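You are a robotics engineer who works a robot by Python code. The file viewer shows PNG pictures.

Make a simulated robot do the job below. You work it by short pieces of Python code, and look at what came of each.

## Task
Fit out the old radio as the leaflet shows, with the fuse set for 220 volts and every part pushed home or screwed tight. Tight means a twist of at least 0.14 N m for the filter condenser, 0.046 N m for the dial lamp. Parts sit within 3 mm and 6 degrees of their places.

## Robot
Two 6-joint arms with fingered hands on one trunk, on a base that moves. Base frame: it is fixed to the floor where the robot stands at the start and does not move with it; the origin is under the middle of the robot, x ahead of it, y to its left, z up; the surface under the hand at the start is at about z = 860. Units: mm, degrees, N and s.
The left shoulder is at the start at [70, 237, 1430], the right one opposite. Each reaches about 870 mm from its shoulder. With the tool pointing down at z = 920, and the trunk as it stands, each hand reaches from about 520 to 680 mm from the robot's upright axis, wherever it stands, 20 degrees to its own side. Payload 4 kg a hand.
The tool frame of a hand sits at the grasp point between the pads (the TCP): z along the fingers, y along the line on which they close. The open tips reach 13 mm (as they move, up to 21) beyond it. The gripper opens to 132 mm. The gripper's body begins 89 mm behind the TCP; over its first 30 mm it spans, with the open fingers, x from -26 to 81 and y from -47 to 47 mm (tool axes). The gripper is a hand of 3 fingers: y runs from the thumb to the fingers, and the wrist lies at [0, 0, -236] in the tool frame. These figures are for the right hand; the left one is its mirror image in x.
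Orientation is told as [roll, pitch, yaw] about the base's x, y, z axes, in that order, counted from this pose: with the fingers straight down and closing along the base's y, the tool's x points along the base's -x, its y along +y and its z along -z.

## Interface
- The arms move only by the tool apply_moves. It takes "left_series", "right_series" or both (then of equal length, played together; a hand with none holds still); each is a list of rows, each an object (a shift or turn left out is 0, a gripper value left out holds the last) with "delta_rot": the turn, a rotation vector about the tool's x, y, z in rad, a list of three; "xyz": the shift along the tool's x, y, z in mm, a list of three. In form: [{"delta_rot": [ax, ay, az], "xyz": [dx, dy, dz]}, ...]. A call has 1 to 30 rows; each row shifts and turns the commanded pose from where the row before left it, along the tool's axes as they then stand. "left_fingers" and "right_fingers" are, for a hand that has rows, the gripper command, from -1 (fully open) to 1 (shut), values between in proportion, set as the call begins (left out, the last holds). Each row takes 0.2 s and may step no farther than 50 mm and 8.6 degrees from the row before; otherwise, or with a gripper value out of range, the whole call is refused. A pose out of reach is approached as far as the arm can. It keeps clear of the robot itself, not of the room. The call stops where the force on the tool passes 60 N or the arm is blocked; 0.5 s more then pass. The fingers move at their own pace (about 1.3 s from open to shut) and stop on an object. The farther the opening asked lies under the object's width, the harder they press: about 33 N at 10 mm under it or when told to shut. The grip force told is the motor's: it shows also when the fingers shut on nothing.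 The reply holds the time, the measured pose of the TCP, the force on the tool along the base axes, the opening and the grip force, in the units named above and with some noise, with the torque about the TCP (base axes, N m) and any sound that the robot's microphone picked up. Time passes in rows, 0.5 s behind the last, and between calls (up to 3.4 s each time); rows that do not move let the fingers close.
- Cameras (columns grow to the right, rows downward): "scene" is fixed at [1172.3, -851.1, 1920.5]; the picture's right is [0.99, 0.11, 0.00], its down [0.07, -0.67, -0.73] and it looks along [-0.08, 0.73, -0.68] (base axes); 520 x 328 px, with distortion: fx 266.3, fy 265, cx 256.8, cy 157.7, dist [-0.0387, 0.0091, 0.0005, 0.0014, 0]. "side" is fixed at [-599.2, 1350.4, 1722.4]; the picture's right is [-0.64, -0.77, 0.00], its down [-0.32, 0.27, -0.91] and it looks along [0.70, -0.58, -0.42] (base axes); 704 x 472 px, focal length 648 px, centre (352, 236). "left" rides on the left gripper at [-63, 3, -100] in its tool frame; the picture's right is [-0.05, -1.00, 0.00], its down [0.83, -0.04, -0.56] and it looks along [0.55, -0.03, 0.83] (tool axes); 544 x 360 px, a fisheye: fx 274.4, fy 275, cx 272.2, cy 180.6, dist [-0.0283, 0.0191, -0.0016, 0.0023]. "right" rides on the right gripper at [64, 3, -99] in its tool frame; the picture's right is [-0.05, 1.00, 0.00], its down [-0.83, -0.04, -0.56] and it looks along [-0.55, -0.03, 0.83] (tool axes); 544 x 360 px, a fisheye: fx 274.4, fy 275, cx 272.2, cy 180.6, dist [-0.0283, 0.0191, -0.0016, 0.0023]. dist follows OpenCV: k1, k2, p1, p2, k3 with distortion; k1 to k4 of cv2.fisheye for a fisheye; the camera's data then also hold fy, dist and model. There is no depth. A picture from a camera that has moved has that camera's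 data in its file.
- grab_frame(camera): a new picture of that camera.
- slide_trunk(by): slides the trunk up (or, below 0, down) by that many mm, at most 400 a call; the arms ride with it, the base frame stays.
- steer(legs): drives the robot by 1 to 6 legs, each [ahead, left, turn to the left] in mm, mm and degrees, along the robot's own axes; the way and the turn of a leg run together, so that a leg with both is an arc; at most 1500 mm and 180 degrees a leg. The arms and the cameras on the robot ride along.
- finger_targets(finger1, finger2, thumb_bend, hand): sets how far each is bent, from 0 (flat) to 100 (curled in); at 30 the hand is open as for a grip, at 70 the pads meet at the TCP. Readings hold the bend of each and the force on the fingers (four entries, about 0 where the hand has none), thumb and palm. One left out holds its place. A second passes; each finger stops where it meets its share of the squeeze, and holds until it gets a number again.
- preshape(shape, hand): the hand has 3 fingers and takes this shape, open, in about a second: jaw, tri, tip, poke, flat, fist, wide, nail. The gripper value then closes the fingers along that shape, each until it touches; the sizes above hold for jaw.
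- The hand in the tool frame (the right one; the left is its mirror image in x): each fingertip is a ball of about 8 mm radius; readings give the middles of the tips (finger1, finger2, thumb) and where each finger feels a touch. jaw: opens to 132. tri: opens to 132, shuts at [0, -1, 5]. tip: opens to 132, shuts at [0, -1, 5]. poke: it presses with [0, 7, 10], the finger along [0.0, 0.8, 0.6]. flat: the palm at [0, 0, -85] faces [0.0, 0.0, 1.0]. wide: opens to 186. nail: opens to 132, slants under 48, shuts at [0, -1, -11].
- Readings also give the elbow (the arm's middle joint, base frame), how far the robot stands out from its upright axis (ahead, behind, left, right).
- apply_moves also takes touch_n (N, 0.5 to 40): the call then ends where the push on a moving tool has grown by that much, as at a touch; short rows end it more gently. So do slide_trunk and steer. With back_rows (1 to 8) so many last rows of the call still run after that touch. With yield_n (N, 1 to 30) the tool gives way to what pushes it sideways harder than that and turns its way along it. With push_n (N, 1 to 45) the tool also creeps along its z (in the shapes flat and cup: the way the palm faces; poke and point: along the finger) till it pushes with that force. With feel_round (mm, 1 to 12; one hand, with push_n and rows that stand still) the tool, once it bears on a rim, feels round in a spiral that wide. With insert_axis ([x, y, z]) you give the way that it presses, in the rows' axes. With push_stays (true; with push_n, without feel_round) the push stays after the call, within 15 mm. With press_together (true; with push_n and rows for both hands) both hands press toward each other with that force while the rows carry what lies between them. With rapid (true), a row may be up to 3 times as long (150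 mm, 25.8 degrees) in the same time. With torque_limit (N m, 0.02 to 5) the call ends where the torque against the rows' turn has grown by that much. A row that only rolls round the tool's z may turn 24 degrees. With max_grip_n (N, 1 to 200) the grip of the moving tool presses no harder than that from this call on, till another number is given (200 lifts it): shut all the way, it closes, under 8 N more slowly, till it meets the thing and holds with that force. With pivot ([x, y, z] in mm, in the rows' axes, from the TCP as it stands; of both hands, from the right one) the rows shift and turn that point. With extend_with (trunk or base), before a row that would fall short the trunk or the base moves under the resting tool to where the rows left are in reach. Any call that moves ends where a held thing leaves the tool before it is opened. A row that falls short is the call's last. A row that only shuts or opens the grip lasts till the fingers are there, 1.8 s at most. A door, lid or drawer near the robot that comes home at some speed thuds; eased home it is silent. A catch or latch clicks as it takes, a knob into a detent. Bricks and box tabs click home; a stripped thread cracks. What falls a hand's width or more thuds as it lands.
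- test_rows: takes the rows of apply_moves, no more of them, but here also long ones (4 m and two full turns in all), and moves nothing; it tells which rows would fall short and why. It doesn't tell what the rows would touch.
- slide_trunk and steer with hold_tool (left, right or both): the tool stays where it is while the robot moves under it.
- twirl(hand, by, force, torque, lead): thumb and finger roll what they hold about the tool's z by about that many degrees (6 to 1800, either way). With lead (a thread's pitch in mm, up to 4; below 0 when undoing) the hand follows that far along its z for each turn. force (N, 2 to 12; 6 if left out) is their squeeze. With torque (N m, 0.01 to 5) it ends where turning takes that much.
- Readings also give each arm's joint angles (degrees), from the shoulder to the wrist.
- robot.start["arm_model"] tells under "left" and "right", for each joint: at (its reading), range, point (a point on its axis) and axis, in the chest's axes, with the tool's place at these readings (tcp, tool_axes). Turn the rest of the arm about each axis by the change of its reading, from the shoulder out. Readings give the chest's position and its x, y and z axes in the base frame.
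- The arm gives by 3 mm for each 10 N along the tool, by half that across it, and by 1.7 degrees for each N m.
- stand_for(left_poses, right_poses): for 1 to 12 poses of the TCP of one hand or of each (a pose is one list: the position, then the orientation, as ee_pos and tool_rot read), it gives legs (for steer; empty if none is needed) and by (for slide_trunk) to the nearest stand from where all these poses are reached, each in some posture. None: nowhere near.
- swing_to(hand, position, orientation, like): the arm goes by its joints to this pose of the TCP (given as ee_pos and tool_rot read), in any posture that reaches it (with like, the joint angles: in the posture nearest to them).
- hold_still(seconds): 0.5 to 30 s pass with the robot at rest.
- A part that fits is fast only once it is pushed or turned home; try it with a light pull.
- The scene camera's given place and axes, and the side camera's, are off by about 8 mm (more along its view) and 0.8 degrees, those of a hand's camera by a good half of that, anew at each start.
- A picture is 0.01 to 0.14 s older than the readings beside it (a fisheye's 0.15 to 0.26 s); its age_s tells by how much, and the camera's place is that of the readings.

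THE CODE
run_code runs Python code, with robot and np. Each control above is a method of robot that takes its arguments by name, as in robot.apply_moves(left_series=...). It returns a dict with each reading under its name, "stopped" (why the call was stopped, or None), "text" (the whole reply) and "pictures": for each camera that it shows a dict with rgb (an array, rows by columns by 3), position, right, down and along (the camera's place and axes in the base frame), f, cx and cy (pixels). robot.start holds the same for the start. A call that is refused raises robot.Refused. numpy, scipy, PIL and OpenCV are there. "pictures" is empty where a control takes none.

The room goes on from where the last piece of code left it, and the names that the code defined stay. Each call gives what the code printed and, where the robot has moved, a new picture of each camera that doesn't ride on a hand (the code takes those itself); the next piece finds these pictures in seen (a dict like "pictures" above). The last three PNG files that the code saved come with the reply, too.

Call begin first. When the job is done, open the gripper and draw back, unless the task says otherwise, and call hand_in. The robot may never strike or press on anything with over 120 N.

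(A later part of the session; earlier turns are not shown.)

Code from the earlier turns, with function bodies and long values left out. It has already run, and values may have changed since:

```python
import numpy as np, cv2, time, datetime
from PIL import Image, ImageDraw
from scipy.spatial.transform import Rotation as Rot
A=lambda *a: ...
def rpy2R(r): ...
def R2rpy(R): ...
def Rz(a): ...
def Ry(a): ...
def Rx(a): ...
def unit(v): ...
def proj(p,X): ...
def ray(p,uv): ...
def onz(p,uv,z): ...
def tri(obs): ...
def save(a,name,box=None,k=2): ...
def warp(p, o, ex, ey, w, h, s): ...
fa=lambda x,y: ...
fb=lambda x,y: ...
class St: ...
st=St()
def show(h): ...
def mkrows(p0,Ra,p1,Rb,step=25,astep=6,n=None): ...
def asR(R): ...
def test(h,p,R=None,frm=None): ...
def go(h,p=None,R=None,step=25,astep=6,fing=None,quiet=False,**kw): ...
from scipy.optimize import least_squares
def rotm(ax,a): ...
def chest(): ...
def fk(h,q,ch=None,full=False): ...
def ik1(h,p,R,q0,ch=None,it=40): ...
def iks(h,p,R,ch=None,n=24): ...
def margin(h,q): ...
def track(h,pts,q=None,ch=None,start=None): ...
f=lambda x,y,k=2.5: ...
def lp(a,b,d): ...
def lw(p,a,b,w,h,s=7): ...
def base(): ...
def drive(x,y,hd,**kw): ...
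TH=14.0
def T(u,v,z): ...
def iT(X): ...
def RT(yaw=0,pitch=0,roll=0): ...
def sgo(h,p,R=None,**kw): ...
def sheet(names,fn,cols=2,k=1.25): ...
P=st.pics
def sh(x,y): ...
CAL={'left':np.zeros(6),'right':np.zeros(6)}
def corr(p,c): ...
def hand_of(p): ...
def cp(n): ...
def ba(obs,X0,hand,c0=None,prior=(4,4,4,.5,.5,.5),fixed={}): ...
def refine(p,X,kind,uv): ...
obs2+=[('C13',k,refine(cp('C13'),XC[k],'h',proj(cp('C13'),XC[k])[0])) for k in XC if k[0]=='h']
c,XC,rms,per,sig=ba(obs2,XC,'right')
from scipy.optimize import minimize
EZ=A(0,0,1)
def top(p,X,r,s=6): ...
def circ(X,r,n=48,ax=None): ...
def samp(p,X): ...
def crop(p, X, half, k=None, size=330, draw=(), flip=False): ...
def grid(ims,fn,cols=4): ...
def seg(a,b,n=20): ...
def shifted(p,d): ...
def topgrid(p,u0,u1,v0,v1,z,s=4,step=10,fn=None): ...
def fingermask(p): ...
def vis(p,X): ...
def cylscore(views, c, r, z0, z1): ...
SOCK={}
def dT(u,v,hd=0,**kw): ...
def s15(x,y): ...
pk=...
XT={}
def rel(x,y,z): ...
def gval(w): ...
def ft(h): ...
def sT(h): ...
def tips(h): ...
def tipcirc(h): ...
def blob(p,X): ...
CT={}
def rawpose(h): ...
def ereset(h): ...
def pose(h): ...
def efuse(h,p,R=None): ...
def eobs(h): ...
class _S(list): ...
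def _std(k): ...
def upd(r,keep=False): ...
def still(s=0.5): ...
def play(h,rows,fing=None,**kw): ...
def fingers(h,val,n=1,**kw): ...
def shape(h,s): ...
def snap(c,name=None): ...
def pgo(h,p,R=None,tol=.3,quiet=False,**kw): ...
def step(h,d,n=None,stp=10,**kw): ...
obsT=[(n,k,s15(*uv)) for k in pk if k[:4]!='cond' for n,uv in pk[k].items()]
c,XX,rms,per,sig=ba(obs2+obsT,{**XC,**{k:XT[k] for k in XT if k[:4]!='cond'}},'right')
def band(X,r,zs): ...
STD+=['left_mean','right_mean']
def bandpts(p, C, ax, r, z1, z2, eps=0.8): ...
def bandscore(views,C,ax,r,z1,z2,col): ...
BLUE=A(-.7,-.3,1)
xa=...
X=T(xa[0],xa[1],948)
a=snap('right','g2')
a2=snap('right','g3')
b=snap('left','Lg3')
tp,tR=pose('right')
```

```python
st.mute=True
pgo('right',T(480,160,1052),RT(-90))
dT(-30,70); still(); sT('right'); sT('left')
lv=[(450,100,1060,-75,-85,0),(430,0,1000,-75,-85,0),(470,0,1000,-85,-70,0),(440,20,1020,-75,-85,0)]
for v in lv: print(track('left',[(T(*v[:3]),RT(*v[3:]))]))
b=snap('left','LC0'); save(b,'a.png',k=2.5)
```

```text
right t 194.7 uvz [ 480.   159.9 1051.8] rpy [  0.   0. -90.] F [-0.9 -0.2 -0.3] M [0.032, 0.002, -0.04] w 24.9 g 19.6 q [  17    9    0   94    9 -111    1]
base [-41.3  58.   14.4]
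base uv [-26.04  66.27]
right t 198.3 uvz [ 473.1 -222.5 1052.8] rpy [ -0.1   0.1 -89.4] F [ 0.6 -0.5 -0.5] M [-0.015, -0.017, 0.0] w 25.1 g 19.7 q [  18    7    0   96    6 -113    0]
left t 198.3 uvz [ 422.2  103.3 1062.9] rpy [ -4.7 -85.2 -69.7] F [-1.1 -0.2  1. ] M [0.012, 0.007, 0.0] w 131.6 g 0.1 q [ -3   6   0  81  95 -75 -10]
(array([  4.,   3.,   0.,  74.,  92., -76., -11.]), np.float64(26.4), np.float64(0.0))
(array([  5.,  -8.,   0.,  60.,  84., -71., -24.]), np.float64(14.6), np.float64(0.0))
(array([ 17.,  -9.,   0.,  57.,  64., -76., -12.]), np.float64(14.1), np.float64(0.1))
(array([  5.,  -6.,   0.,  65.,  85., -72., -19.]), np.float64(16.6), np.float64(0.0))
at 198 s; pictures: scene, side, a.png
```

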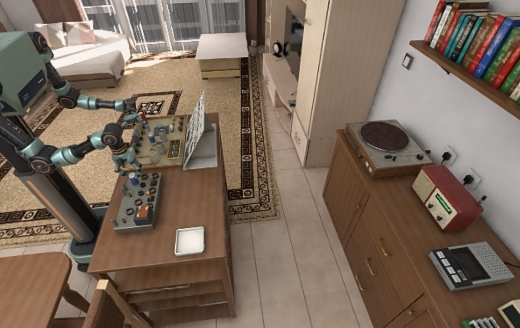

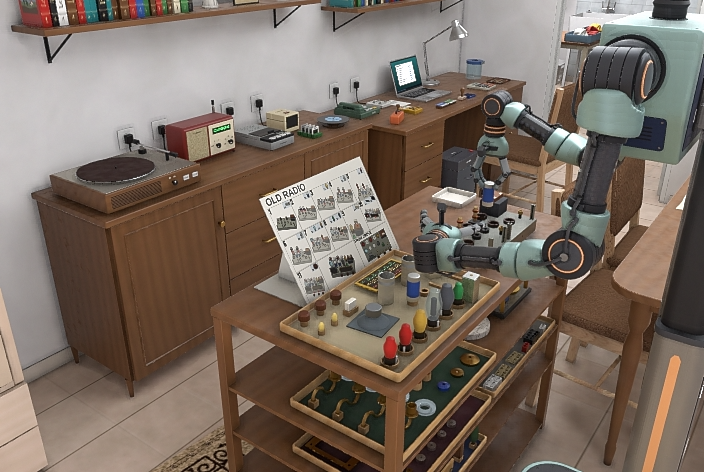

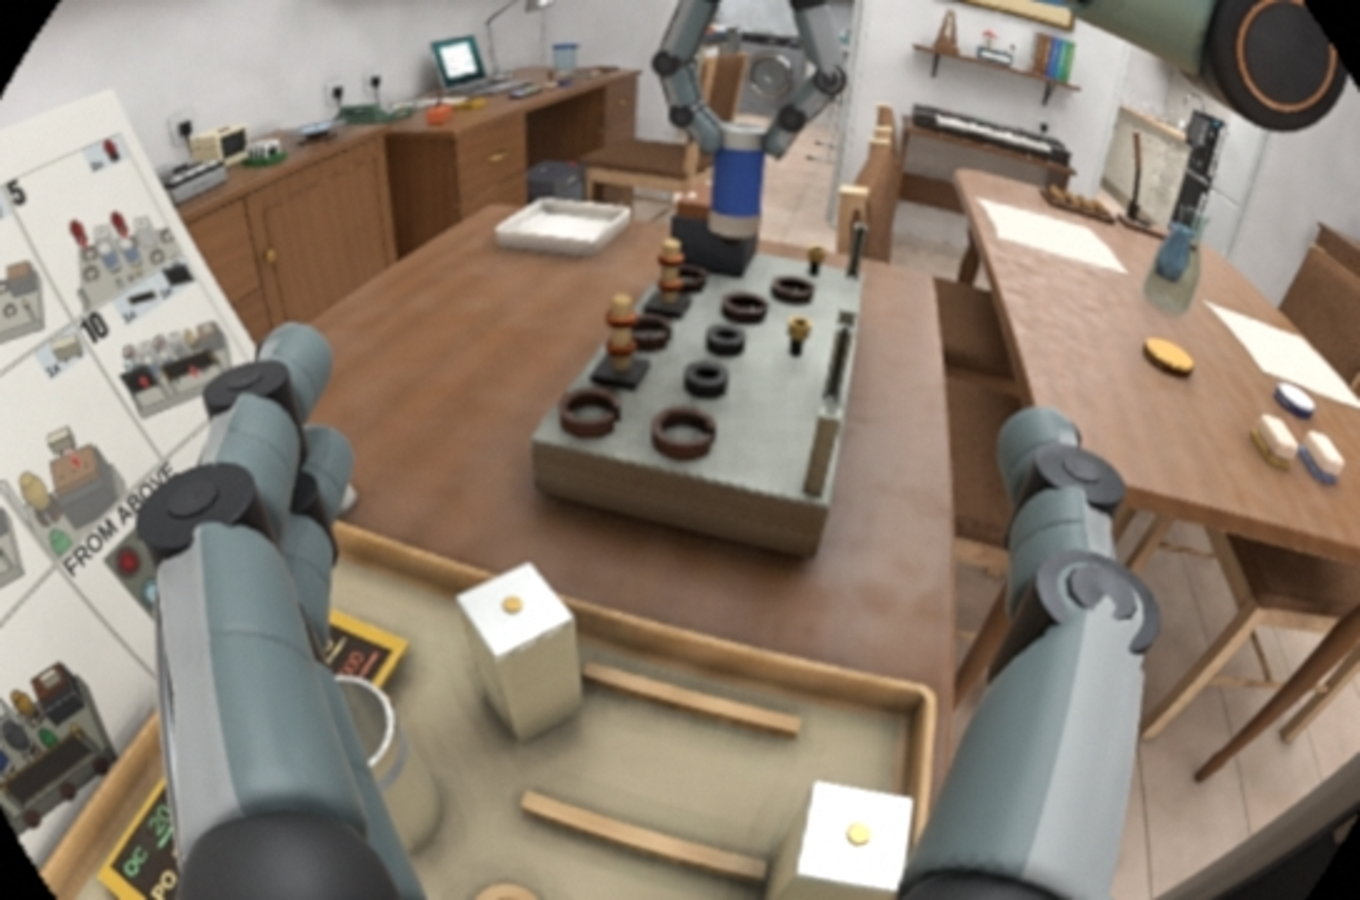

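```python
LV=(T(450,-5,1000),RT(-80,-75))
pgo('left',*LV); b=snap('left','LC1')
XC={k:XX[k] for k in XC}
def model():
    L=[]
    for k,s in SOCK.items(): L.append(circ(T(s[0],s[1],916),s[2],24))
    for k in ('coilL','coilR'): L.append(circ(XC[k],6,12))
    for k in ('lampL','lampR'): L.append(circ(XC[k],7.5,12))
    return np.vstack(L)
save(b,'a.png',k=2.5)
Image.fromarray(crop(b,T(470,-170,940),130,size=1000,draw=[model()])).save('b.png')
```

```text
left t 201.0 uvz [ 450.1   -4.9 1000. ] rpy [  0.7 -75.1 -80.6] F [-0.1 -0.4  0.9] M [0.027, -0.017, 0.02] w 131.6 g 0.0 q [  8  -8   0  64  72 -73 -15]
at 201 s; pictures: scene, side, a.png, b.png
```

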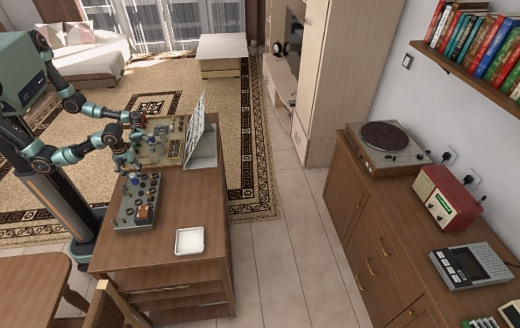

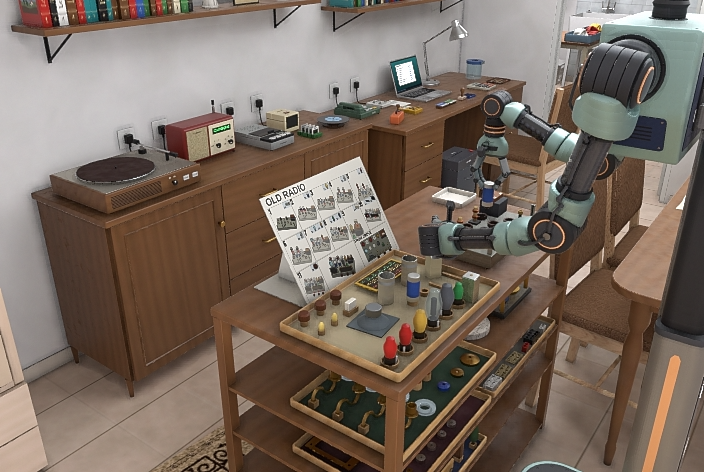

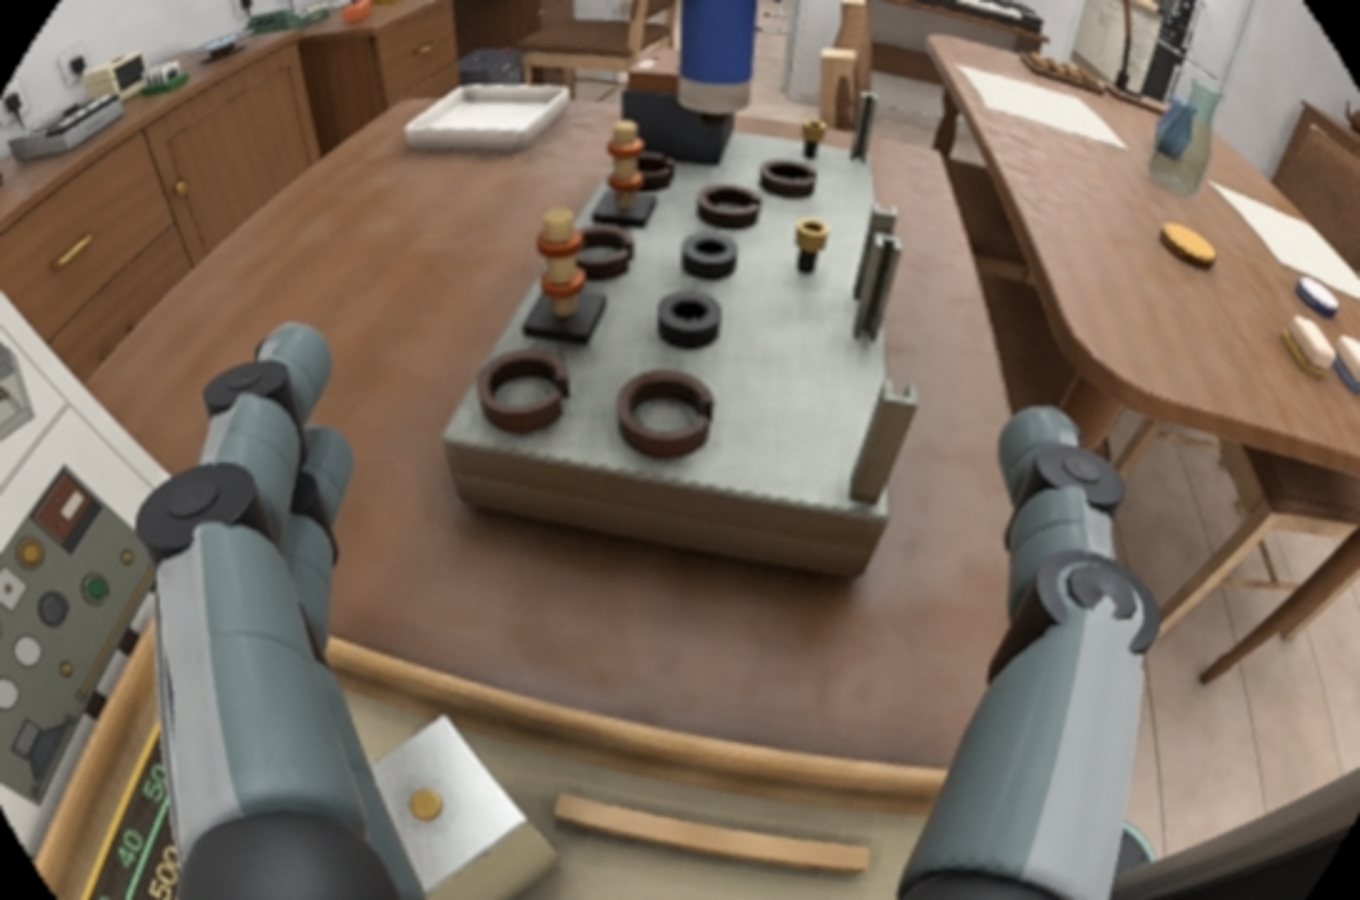

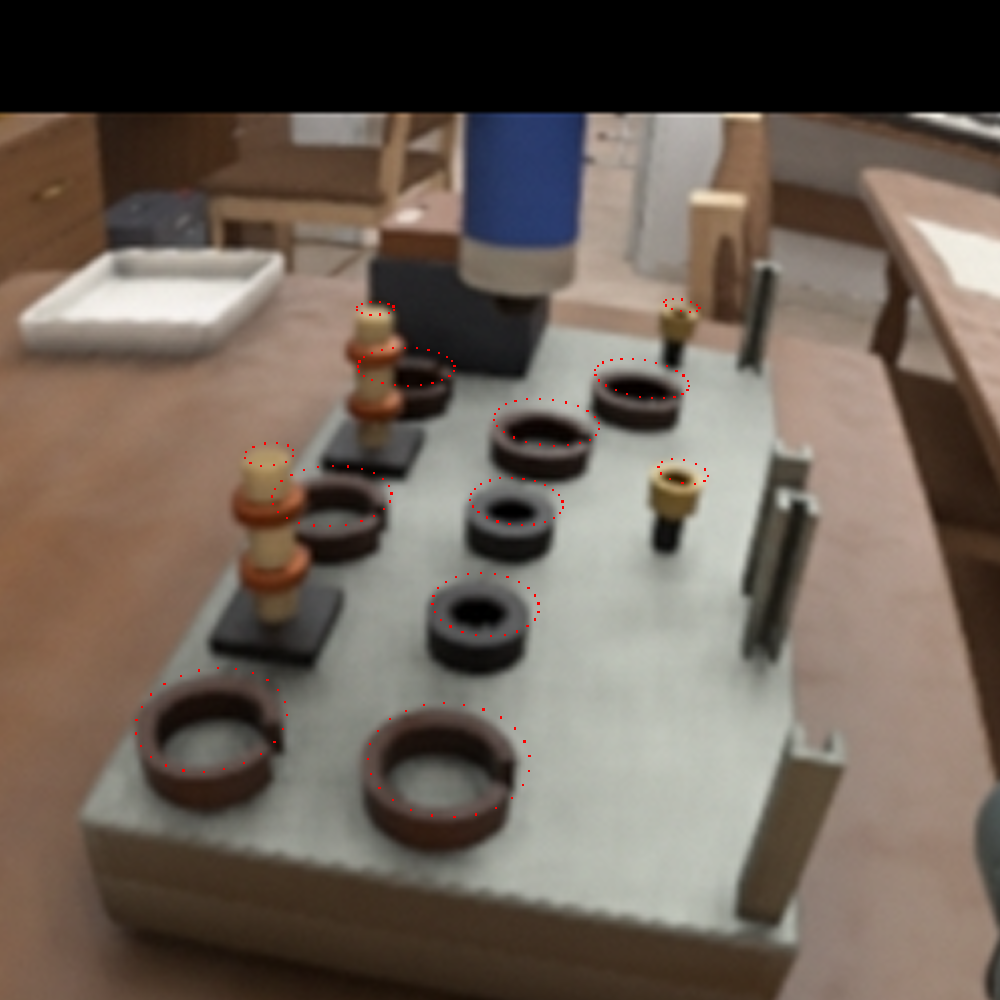

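```python
PV={}
for n in sorted({o[0] for o in obs2}):
    o=[(k,uv) for m,k,uv in obs2 if m==n]; p=cp(n)
    s=least_squares(lambda d:np.r_[(proj(shifted(p,d),[XC[k] for k,_ in o])-np.array([uv for _,uv in o])).ravel(),.8*d],np.zeros(3))
    PV[n]=shifted(p,s.x)
VS=[PV[n] for n in PV if n not in('C16',)]
for k in SOCK:
    s=minimize(lambda x:-cylscore(VS,x[:2],x[2],x[3],x[4]),SOCK[k],method='Powell',options=dict(xtol=.02,ftol=1e-4)); SOCK[k]=s.x; print(k,s.x)
ZS=np.mean([s[4] for s in SOCK.values()]); print(ZS,np.mean([s[3] for s in SOCK.values()]))
LM={k:T(s[0],s[1],ZS) for k,s in SOCK.items()}; LM.update(XC); LM.update({k:XX[k] for k in('canA','canB')})
ml={'LC1':dict(coilL=(558,217),coilR=(625,126),lampL=(813,226),lampR=(814,125),condL=(690,311),condR=(710,249),glass=(665,403),redL=(524,380),grey=(729,199),green=(788,172),canB=(426,803)),
'LC0':dict(coilL=(622,299),coilR=(671,242),lampL=(799,322),condL=(707,374),condR=(726,335),glass=(683,426),redL=(590,406),grey=(744,303),green=(792,285),canB=(512,604),canA=(858,834))}
ol=[(n,k,f(*uv)) for n in ml for k,uv in ml[n].items()]
c,_,rms,per,sig=ba(ol,{},'left',fixed=LM); print(c,sig,rms,per); CAL['left']=c
def tipdraw(p,h=None,src=None):
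    src=src or p; h=h or p['hand']; tp,tR=src['tcp']; L=[]
    for t in src['r'][h+'_fingertips']:
        X=tp+tR@A(t); L.append(circ(X,8,24,ax=X-p['position']))
    return np.vstack(L)
b=cp('LC1'); 
grid([crop(b,T(470,-170,940),130,size=800,draw=[model()]),crop(b,b['tcp'][0],85,size=800,draw=[tipdraw(b)])],'a.png',2)
```

```text
redL [525.08 -98.98  17.85 905.37 915.8 ]
redR [ 524.73 -201.11   17.93  905.09  916.22]
gold [ 524.72 -299.68   17.93  905.36  915.53]
glass [468.72 -98.62  17.97 905.2  915.21]
grey [ 468.34 -267.46   18.    905.5   915.72]
green [ 438.14 -317.6    18.    906.26  915.6 ]
condL [ 470.51 -156.96   13.85  905.23  916.01]
condR [ 470.41 -211.16   13.86  904.97  915.91]
915.7492776518881 905.3731222204924
[ 1.75 -0.65 -4.39  0.18 -0.09 -0.1 ] [0.71 0.68 0.58 0.12 0.14 0.14] 0.784637445096659 {'LC0': [-0.08, 0.16, 0.84], 'LC1': [0.03, 0.06, 0.72]}
at 201 s; pictures: a.png
```

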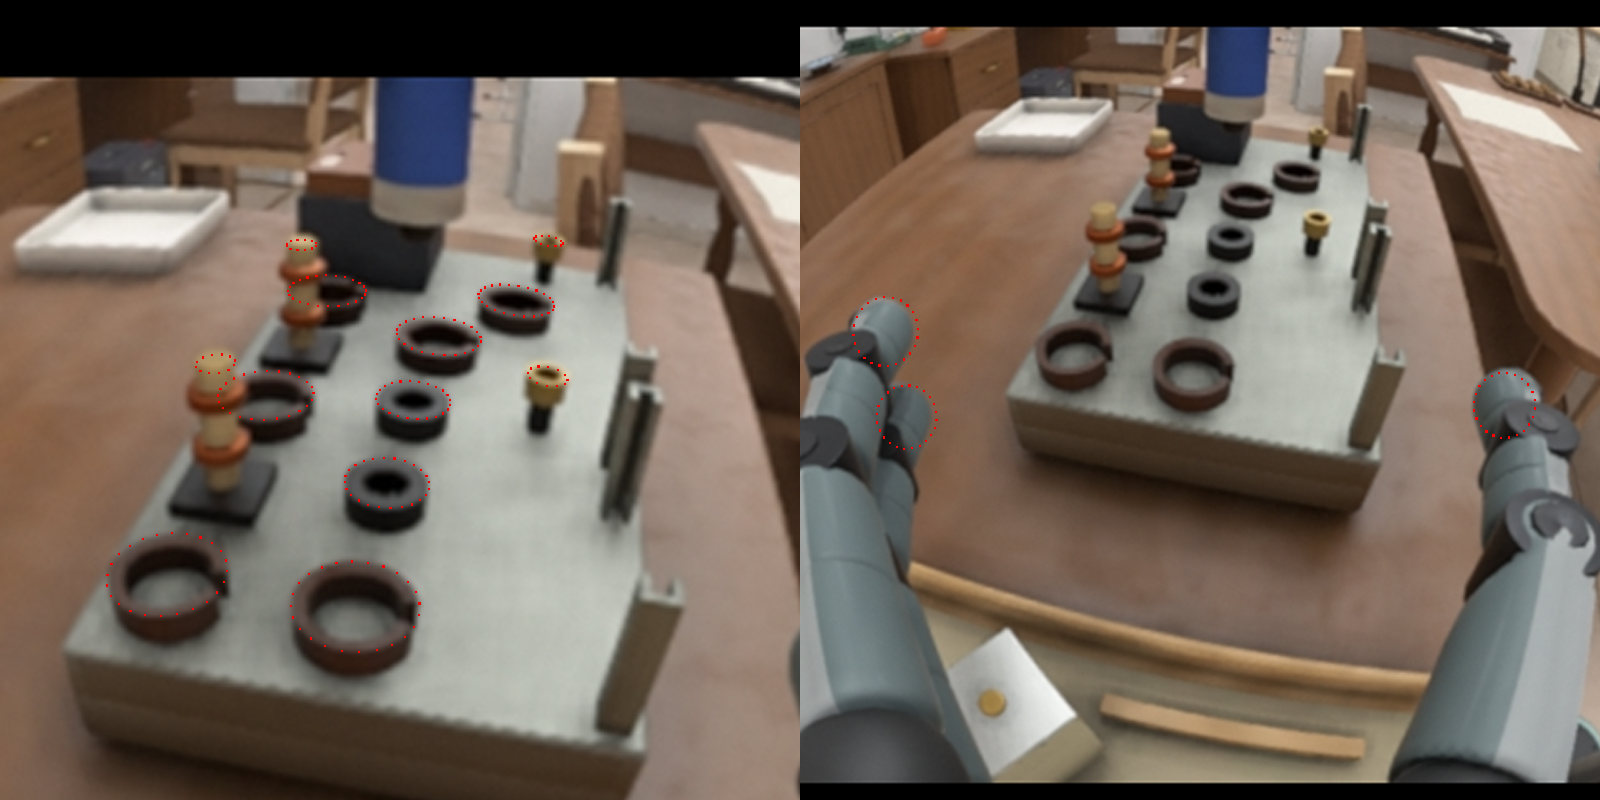

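```python
def intool(p,tcp):
    # camera p expressed in the frame of the tool pose tcp
    tp,tR=tcp; q=dict(p); q['position']=tR.T@(p['position']-tp)
    for k in('right','down','along'): q[k]=tR.T@p[k]
    return q
s=SOCK['condR']; tv=[]
for yaw in (-90,0,72):
    pgo('right',T(s[0],s[1],1008),RT(yaw),quiet=True); a=snap('right'); b=snap('left'); tcp=pose('right')
    tv+=[intool(b,tcp)]
tv+=[intool(a,tcp)]
def fitcond(tv):
    g=lambda x:(A(x[0],x[1],0),unit([x[2]/60,x[3]/60,1]))
    s=minimize(lambda x:-bandscore(tv,*g(x),16.35,x[4],x[4]+41.7,BLUE),[0,1,0,0,8],method='Powell'); return s.x,g(s.x),s.fun
x,(C,ax),sc_=fitcond(tv); print(x,sc_)
dr=[np.vstack([circ(C+ax*z,16,32,ax) for z in(x[4]-13,x[4]+55)]),circ(C+ax*(x[4]+64),7,16,ax)]
grid([crop(p,A(0,0,35),55,size=400,draw=dr) for p in tv]+[crop(p,A(0,0,65),22,size=400) for p in tv],'a.png',4); sT('right')
```

```text
[-1.48  1.61  0.61 -0.79  9.69] -18.929590648618237
right t 210.8 uvz [ 470.2 -211.  1007.8] rpy [ 0.  0. 72.] F [ 1.  -0.  -0.6] M [0.0, -0.041, -0.02] w 25.1 g 20.1 q [  15    4    0   91    3 -106 -161]
at 211 s; pictures: scene, side, a.png
```

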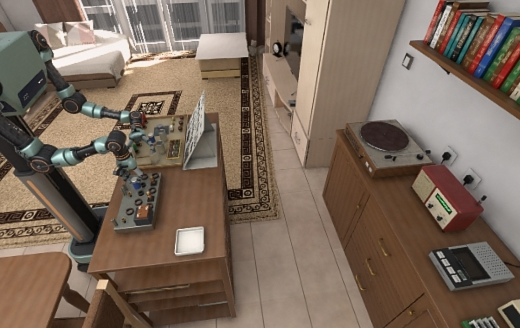

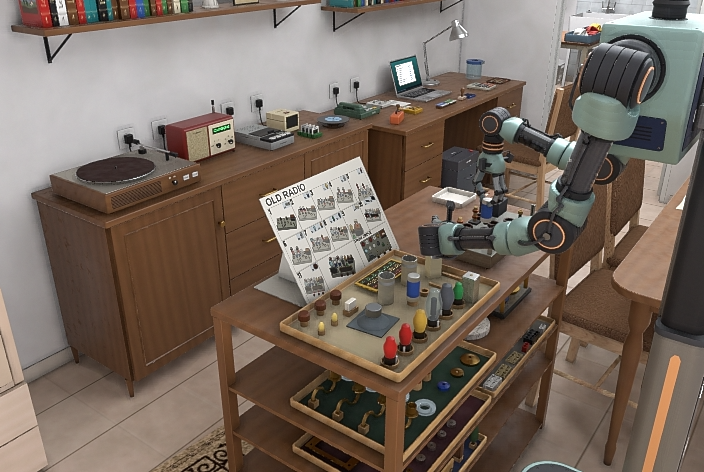

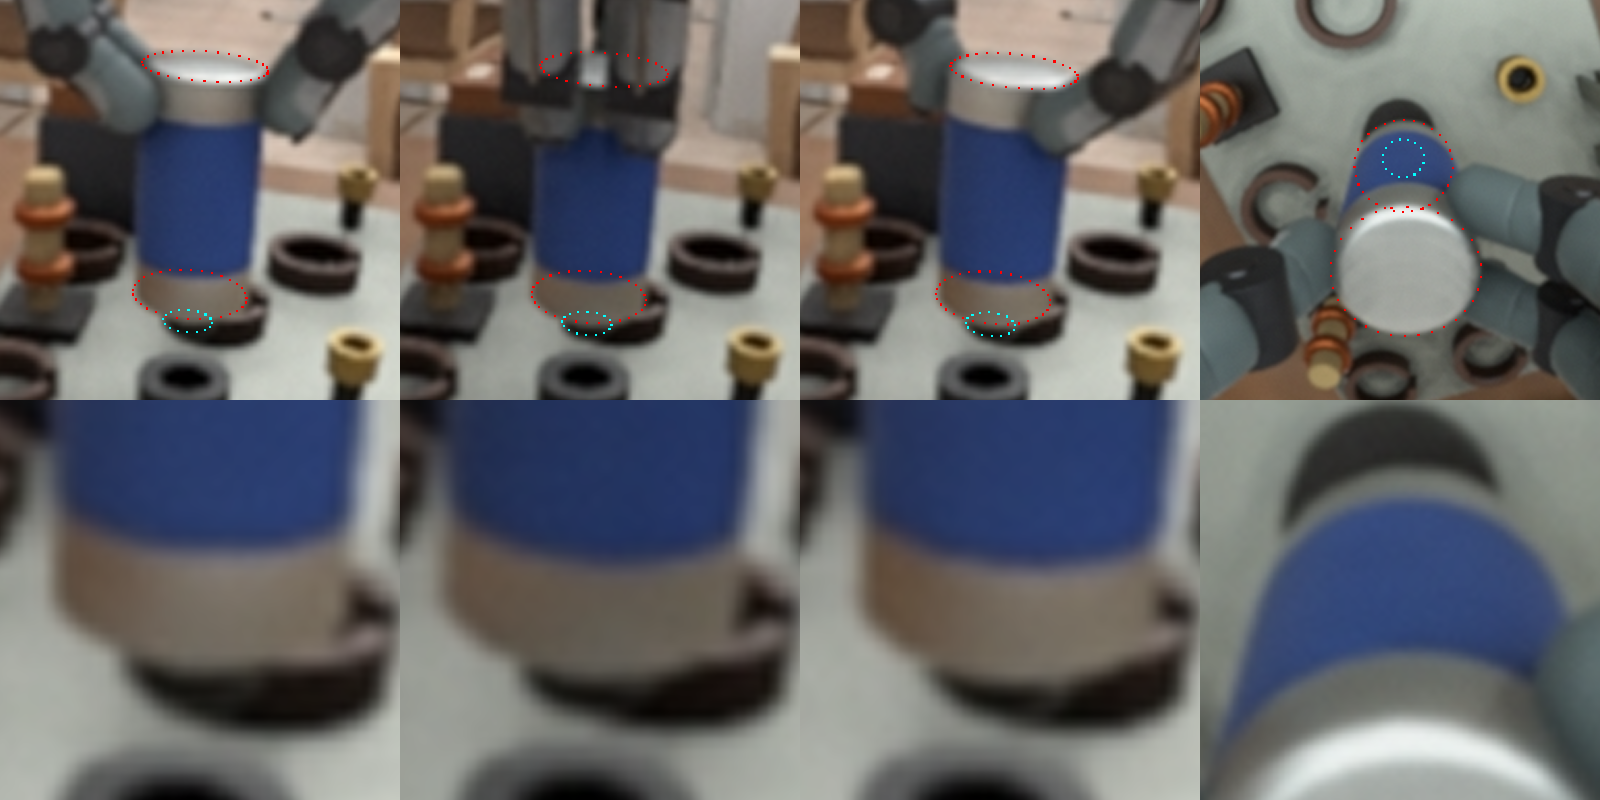

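```python
def place(h,Xw,off,R,**kw):
    R=asR(R); pgo(h,A(Xw)-R@A(off),R,**kw)
def down(h,d,touch=3,stp=1.5,**kw):
    r=step(h,(0,0,-d),stp=stp,touch_n=touch,**kw); still(1); sT(h); print('  meanF',iT(st.r[h+'_mean force'])); return r
place('right',T(s[0],s[1],920),(-.9,.9,73),RT(72),step=8)
r=down('right',16,3,1)
b=snap('left'); a=snap('right')
grid([crop(b,T(s[0],s[1],935),45,size=600,draw=[circ(T(s[0],s[1],915.7),14)]),crop(a,T(s[0],s[1],935),45,size=600,draw=[circ(T(s[0],s[1],915.7),14)])],'a.png',2)
print(r['text'])
```

```text
right t 212.4 uvz [ 471.1 -212.2  993.5] rpy [ 0.  0. 72.] F [-0.4  0.1 -0.1] M [-0.007, 0.012, 0.02] w 25.1 g 20.6 q [  15    4    0   89    3 -104 -161]
STOPPED: stopped in row 7 (right hand): the force on the tool changed by as much as was asked; the commanded pose now lies on the row's line, as far along as the tool got
  !! stopped in row 7 (right hand): the force on the tool changed by as much as was asked; the commanded pose now lies on the row's line, as far along as the tool got
right t 215.4 uvz [ 470.8 -212.6  987.9] rpy [ 0.1 -0.1 71.6] F [ 0.9 -0.6  0.2] M [0.005, -0.022, 0.04] w 24.4 g 19.7 q [  14    4    0   88    3 -103 -162]
  meanF [ 0.43 -0.44 -1.21]
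t: 214.4
left_ee_pos: [438.6, 105.4, 1000.8]
left_tool_rot: [1.3, -75.1, -67.1]
left_force: [0.3, -0.4, 0.1]
left_moment: [0.01, -0.03, 0.02]
left_width: 131.6
left_gripper_force: 0.1
left_shape: jaw
left_bend: [30.0, 30.0, 30.0]
left_finger forces: [0.0, 0.0, 0.0, 0.0, 0.0, 0.1]
left_fingertips: [[-12.0, 73.9, 4.9], [12.0, 73.8, 4.8], [0.1, -74.9, 4.3]]
left_joint angles: [8.0, -8.4, 0.0, 64.6, 71.4, -73.3, -14.4]
left_elbow: [50.2, 277.4, 1180.2]
right_ee_pos: [508.2, -92.8, 987.9]
right_tool_rot: [0.1, -0.1, 85.6]
right_force: [1.4, -1.1, -2.8]
right_moment: [0.0, 0.0, -0.03]
right_width: 24.4
right_gripper_force: 20.7
right_shape: jaw
right_bend: [64.0, 63.0, 62.0]
right_finger forces: [7.5, 10.3, 0.0, 0.1, 18.3, 0.1]
right_fingertips: [[11.5, 17.9, 5.8], [-13.4, 19.1, 4.3], [0.4, -21.0, 3.7]]
right_touch: [[8.4, 14.5, 5.1], [-9.4, 14.8, 4.6], [-1.2, -13.9, 3.9]]
right_joint angles: [14.4, 4.3, 0.0, 88.3, 3.3, -102.7, -161.5]
right_elbow: [196.5, -151.8, 1187.5]
right joints allow a turn about the tool's z of: [330.0, -10.0]
trunk travel left (down, up): [-935.0, 5.0]
robot x, y, heading: [-41.3, 58.1, 14.5]
stands out: [562.0, 259.0, 277.0, 368.0]
chest position: [-32.6, 35.2, 1491.6]
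chest axes: [[0.9679, 0.2514, -0.0029], [-0.2513, 0.9678, 0.0153], [0.0067, -0.014, 0.9999]]
stopped in row 7 (right hand): the force on the tool changed by as much as was asked; the commanded pose now lies on the row's line, as far along as the tool got
at 215 s; pictures: scene, side, a.png
```

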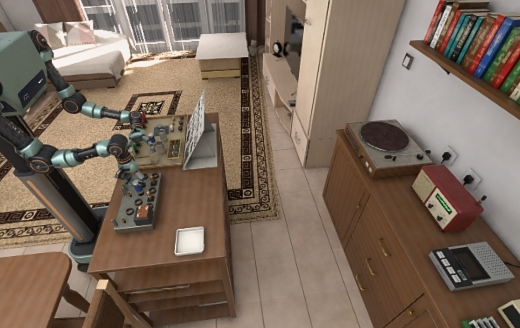

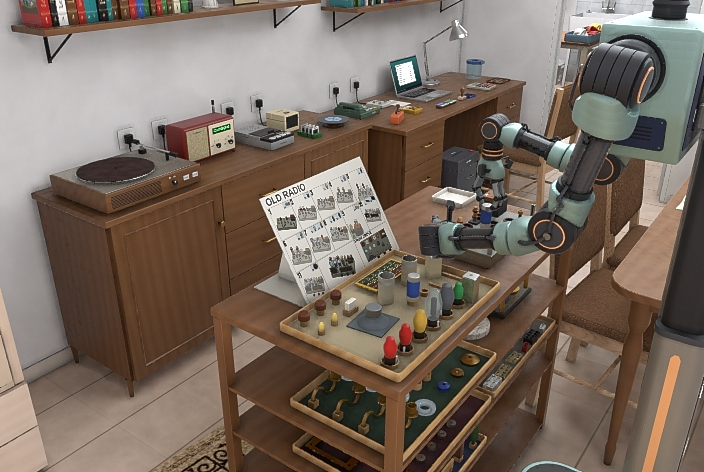

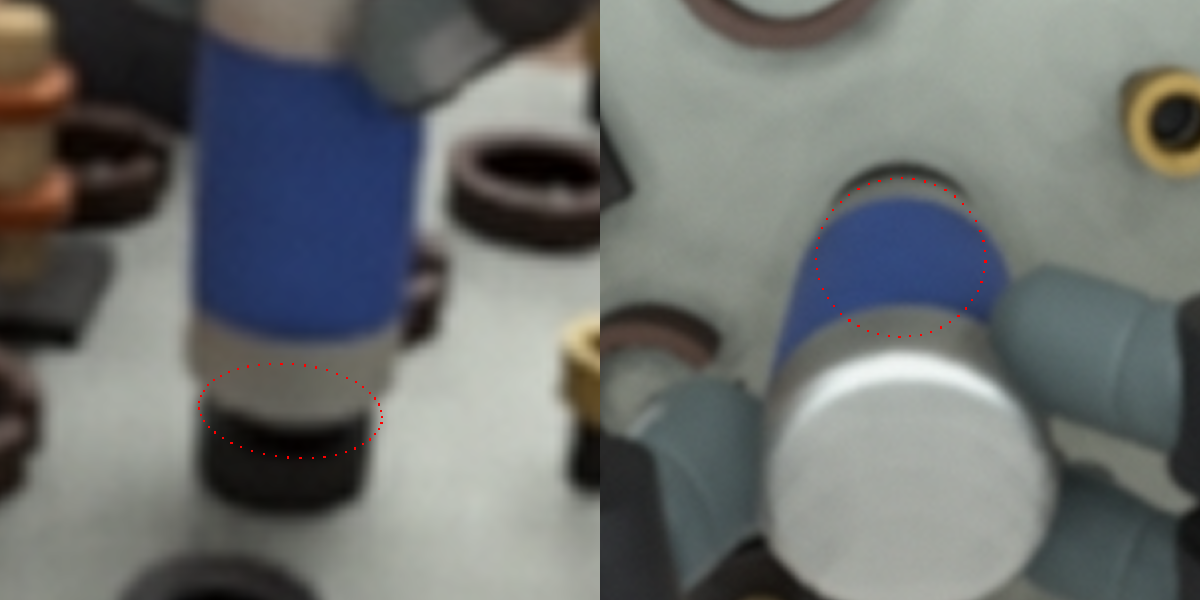

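```python
def turnrows(deg,off=(0,0),stp=8,lead=0):
    n=int(np.ceil(abs(deg)/stp)); a=np.radians(deg/n); o=A(off[0],off[1],0); d=o-Rot.from_rotvec([0,0,a]).as_matrix()@o
    return [{'xyz':[float(d[0]),float(d[1]),float(lead*deg/n/360)],'delta_rot':[0,0,float(a)]}]*n
def mF(h,s=1):
    still(s); r=st.r; print('  mean F',iT(r[h+'_mean force']),{k:v for k,v in r.items() if k.startswith(h) and 'mean' in k and 'force' not in k})
for i in range(3):
    r=play('right',turnrows(104,(-1.2,.6)),push_n=3,torque_limit=.12); sT('right'); mF('right'); ft('right')
    if r['stopped']: break
b=snap('left'); a=snap('right')
grid([crop(b,T(s[0],s[1],935),45,size=600,draw=[circ(T(s[0],s[1],915.7),14)]),crop(a,T(s[0],s[1],935),45,size=600,draw=[circ(T(s[0],s[1],915.7),14)])],'a.png',2)
```

```text
right t 218.4 uvz [ 468. -211.  987.] rpy [  0.2   0.  -32.1] F [ 2.2 -1.6  2.1] M [-0.034, -0.012, 0.01] w 24.6 g 20.0 q [  14    4    0   89    3 -102  -58]
  mean F [ 2.51 -1.77  1.69] {}
 w 24.7 g 20.0 tips [[11.5, 17.9, 5.8], [-13.4, 19.1, 4.3], [0.4, -21.0, 3.7]] ff [8.2, 11.5, 0.0, 0.0, 17.8, 0.1] {'right_touch': [[8.0, 14.6, 5.5], [-8.8, 14.1, 4.5], [-1.2, -14.8, 4.2]]}
right t 222.5 uvz [ 471.5 -209.7  986.5] rpy [   0.5   -0.2 -136.1] F [ 1.  -1.4  2.1] M [0.0, -0.041, 0.03] w 24.6 g 20.1 q [  14    4    0   88    2 -102   46]
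  mean F [ 1.73 -1.47  1.27] {}
 w 24.6 g 20.2 tips [[11.5, 17.9, 5.8], [-11.5, 20.4, 4.3], [-0.2, -20.6, 3.4]] ff [9.7, 11.9, 0.1, 0.0, 16.9, 0.0] {'right_touch': [[8.3, 14.0, 5.0], [-9.4, 14.5, 4.0], [-0.6, -14.0, 3.5]]}
right t 226.5 uvz [ 473.3 -211.6  986.1] rpy [  0.    0.1 119.7] F [ 2.3 -3.2  2.2] M [-0.0, 0.041, 0.02] w 24.5 g 20.3 q [  15    4    0   88    3 -102  150]
  mean F [ 1.97 -2.34  1.88] {}
 w 24.5 g 19.9 tips [[11.5, 17.9, 5.8], [-11.5, 20.4, 4.3], [-0.2, -20.6, 3.4]] ff [9.6, 10.6, 0.0, 0.0, 18.2, 0.0] {'right_touch': [[8.2, 14.0, 5.1], [-9.6, 14.6, 4.1], [-1.7, -15.2, 3.9]]}
at 228 s; pictures: scene, side, a.png
```

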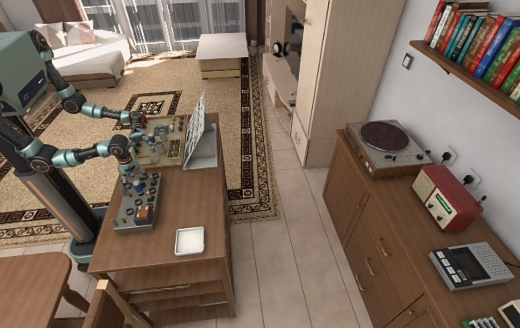

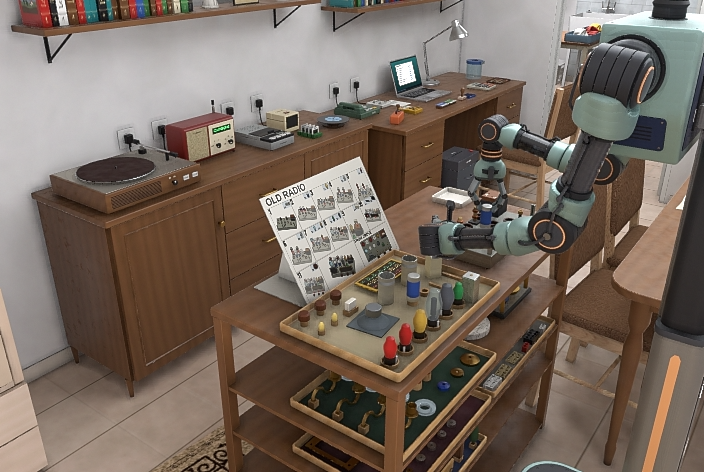

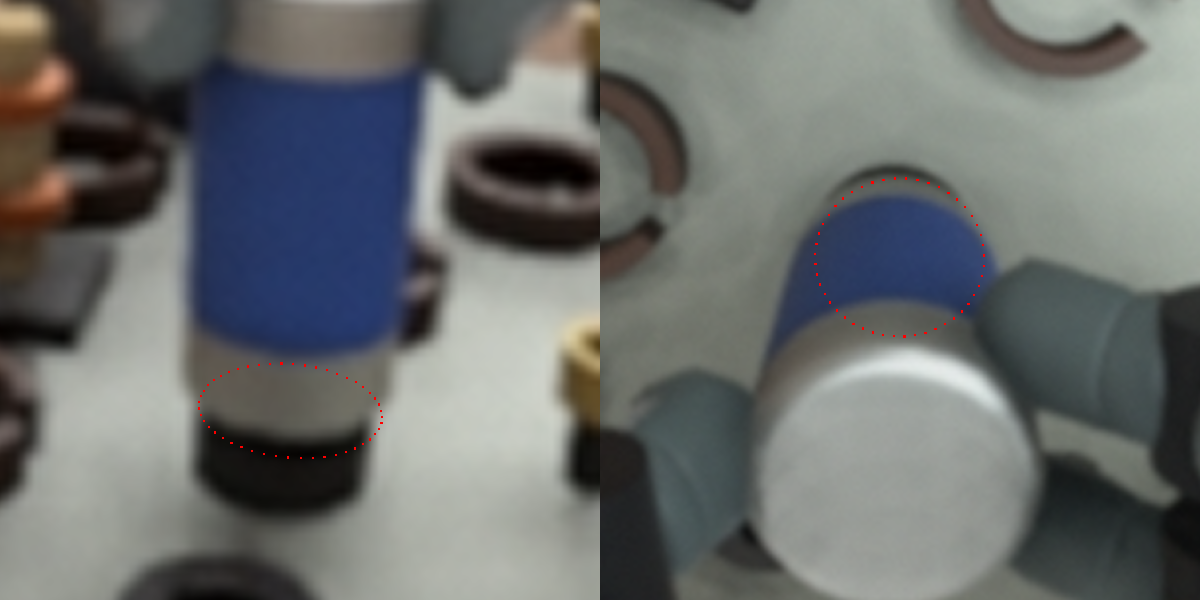

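```python
def regrip(C,z,wopen,grip,off=(-.7,.8),yaw=72):
    fingers('right',gval(wopen),n=2); still(); ereset('right')
    place('right',T(C[0],C[1],z),(off[0],off[1],0),pose('right')[1],quiet=True)
    y0=R2rpy(Rz(-TH)@pose('right')[1])[2]; y0=y0-360 if y0>85 else y0
    for y in np.linspace(y0,yaw,int(abs(yaw-y0)/120)+2)[1:]:
        R=RT(y); go('right',T(C[0],C[1],z)-R@A(off[0],off[1],0),R,astep=8.4,quiet=True)
    place('right',T(C[0],C[1],z),(off[0],off[1],0),RT(yaw),quiet=True)
    fingers('right',1,n=3,max_grip_n=grip); still(1.5); sT('right'); print('  meanF',iT(st.r['right_mean force'])); 
def stroke(lim,deg=312,off=(-.7,.8),push=3,stp=8,parts=2):
    for i in range(parts):
        r=play('right',turnrows(deg/parts,off,stp),push_n=push,torque_limit=lim); sT('right')
        if r['stopped']: return True
    return False
CR=(470.9,-211.6)
for k in range(3):
    regrip(CR,986-2*k,38,20)
    if stroke(.10): break
mF('right')
b=snap('left'); Image.fromarray(crop(b,T(s[0],s[1],945),55,size=700)).save('a.png')
```

```text
right t 244.9 uvz [ 471.7 -212.3  986.1] rpy [-0.  -0.  72.1] F [ 1.  -1.2 -0.3] M [0.015, 0.017, 0.06] w 25.6 g 20.5 q [  14    4    0   88    3 -102 -162]
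  meanF [ 0.96 -0.26  0.23]
right t 249.4 uvz [ 469.5 -210.6  986.2] rpy [ -0.1  -0.  -83.9] F [-2.2  0.8  2.1] M [0.022, 0.005, 0.03] w 25.6 g 20.2 q [  14    4    0   88    3 -102   -6]
right t 253.8 uvz [ 472.4 -211.2  985.8] rpy [ -0.1  -0.1 119.8] F [-1.8  1.4  3.2] M [0.01, 0.039, 0.01] w 25.5 g 20.0 q [  15    4    0   87    3 -102  150]
right t 272.2 uvz [ 471.5 -212.6  984. ] rpy [ 0.1  0.  71.9] F [ 1.7 -1.3 -0.3] M [0.015, 0.017, -0.03] w 24.1 g 19.9 q [  15    4    0   87    3 -102 -162]
  meanF [ 2.29 -0.68 -0.1 ]
right t 276.7 uvz [ 469.7 -210.8  981.6] rpy [ -0.1   0.1 -84.5] F [-3.1 -1.9  1.7] M [-0.005, -0.019, 0.03] w 24.2 g 20.0 q [  14    4    0   87    3 -102   -5]
right t 281.1 uvz [ 473.9 -210.9  980.8] rpy [  0.2  -0.2 119.6] F [-0.7 -0.1  3.1] M [-0.032, 0.039, 0.04] w 24.2 g 19.6 q [  15    4    0   86    3 -101  150]
right t 297.9 uvz [ 471.5 -212.9  981.9] rpy [ 0.1 -0.1 72. ] F [-0.1  0.8  0.5] M [-0.017, 0.015, -0.03] w 25.2 g 13.7 q [  14    4    0   87    4 -102 -162]
  meanF [ 0.01 -0.48 -0.1 ]
STOPPED: stopped in row 20 (right hand): the torque grew by the amount asked; the commanded pose is now the measured one
  !! stopped in row 20 (right hand): the torque grew by the amount asked; the commanded pose is now the measured one
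right t 302.5 uvz [ 468.2 -210.5  980.6] rpy [  0.1   0.2 -74.4] F [-0.5  1.7  0.6] M [0.027, -0.017, -0.19] w 24.8 g 19.5 q [  14    4    0   87    3 -101  -15]
  mean F [-0.24  2.78 -0.06] {}
at 303 s; pictures: scene, side, a.png
```

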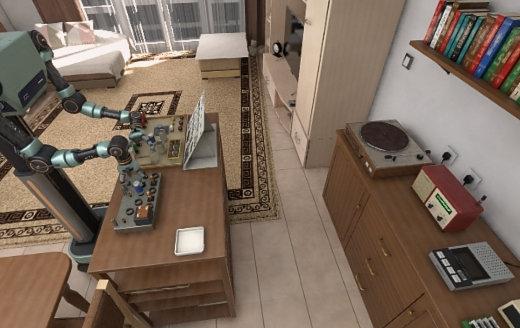

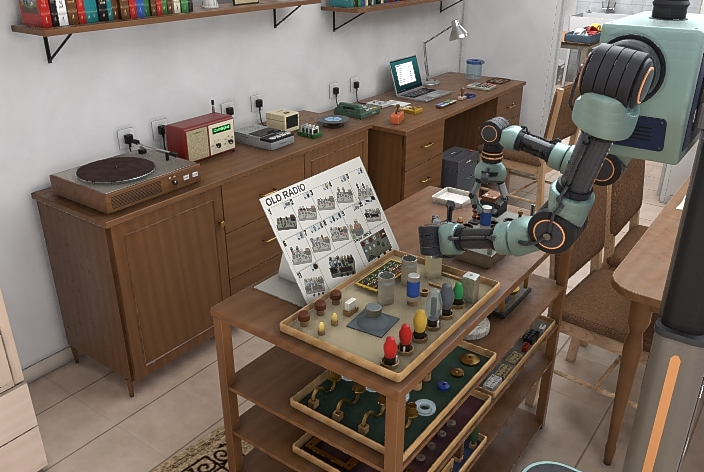

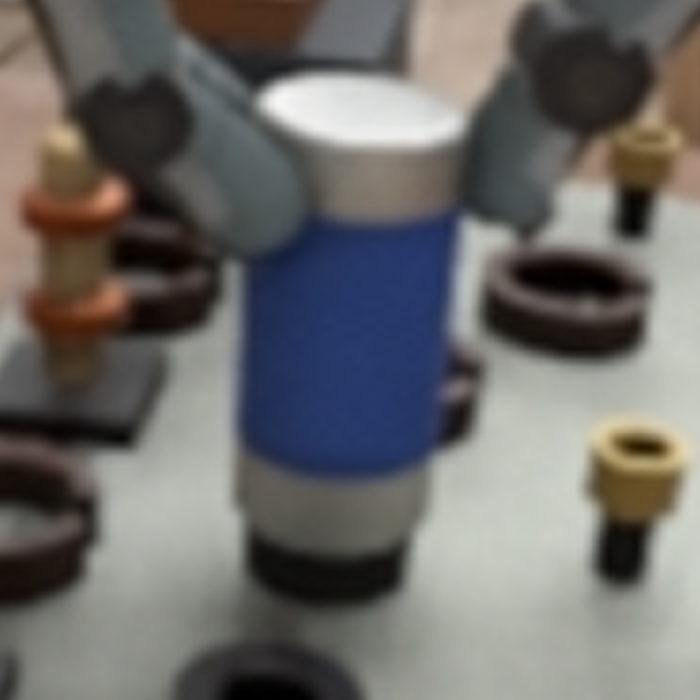

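```python
def Mz(h='right',n=6):
    v=[still(.5)[h+'_moment'][2] for _ in range(n)]; return float(np.mean(v)),np.round(v,2).tolist()
print(Mz())
tot=0
for i in range(25):
    play('right',turnrows(1.5,(-.7,.8))); tot+=1.5; m,v=Mz(n=4); print(tot,round(m,3),v,R2rpy(Rz(-TH)@rawpose('right')[1])[2].round(1))
    if m>.17: break
```

```text
(-0.18666666666666668, [-0.17, -0.19, -0.19, -0.17, -0.22, -0.18])
1.5 -0.082 [-0.08, -0.11, -0.05, -0.09] -75.7
3.0 0.055 [0.08, 0.06, 0.02, 0.06] -77.1
4.5 0.135 [0.14, 0.14, 0.13, 0.13] -78.4
6.0 0.185 [0.19, 0.2, 0.18, 0.17] -79.5
at 317 s; pictures: scene, side
```

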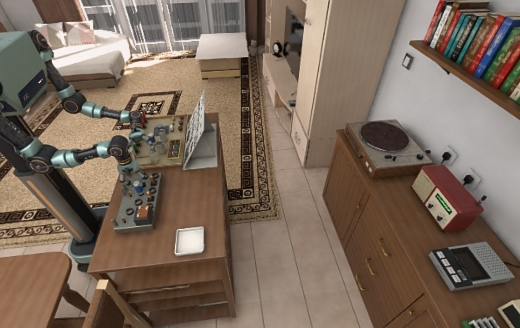

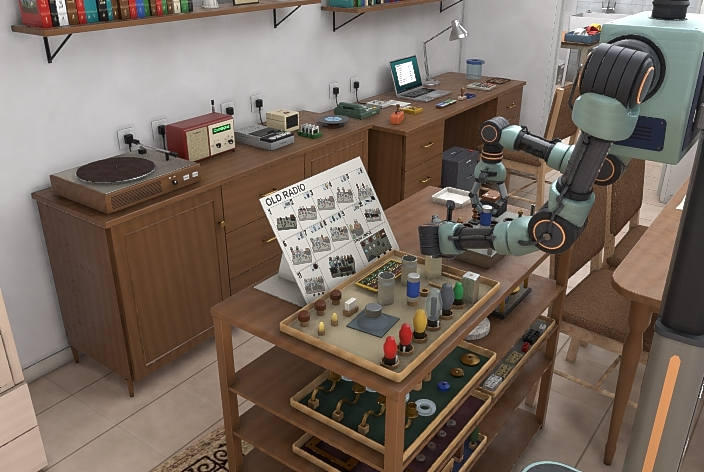

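```python
play('right',turnrows(1.0,(-.7,.8))); print(Mz())
fingers('right',gval(42),n=3); still(); ereset('right'); print(Mz())
pgo('right',T(470.5,-211.5,1015),RT(-80),step=10); a=snap('right','K1'); b=snap('left','LK1')
pgo('right',T(480,-211.5,1050),RT(-90)); 
vs=[a,b]
ss=minimize(lambda x:-bandscore(vs,T(x[0],x[1],0),EZ,16.35,x[2],x[2]+41.7,BLUE),[470.5,-211.3,927],method='Powell'); print(ss.x,ss.fun)
X=T(ss.x[0],ss.x[1],950)
grid([crop(p,X,50,size=600,draw=band(X,16,[915.7,ss.x[2],ss.x[2]+41.7])) for p in vs],'a.png',2)
```

```text
(0.21666666666666667, [0.21, 0.2, 0.2, 0.22, 0.22, 0.25])
(0.005, [0.03, -0.04, 0.01, 0.02, -0.01, 0.02])
right t 328.1 uvz [ 470.6 -211.8 1015. ] rpy [  0.   -0.1 -80.1] F [-0.6  0.8  0.1] M [-0.027, -0.024, 0.01] w 41.2 g 0.1 q [  15    4    0   92    3 -107  -10]
right t 330.5 uvz [ 479.7 -211.5 1049.6] rpy [  0.   0. -90.] F [-0.   0.6 -0.3] M [-0.015, 0.024, 0.02] w 41.2 g 0.0 q [  18    4    0   94    4 -112    1]
[ 470.88 -211.44  931.02] -17.924740107306114
at 331 s; pictures: scene, side, a.png
```

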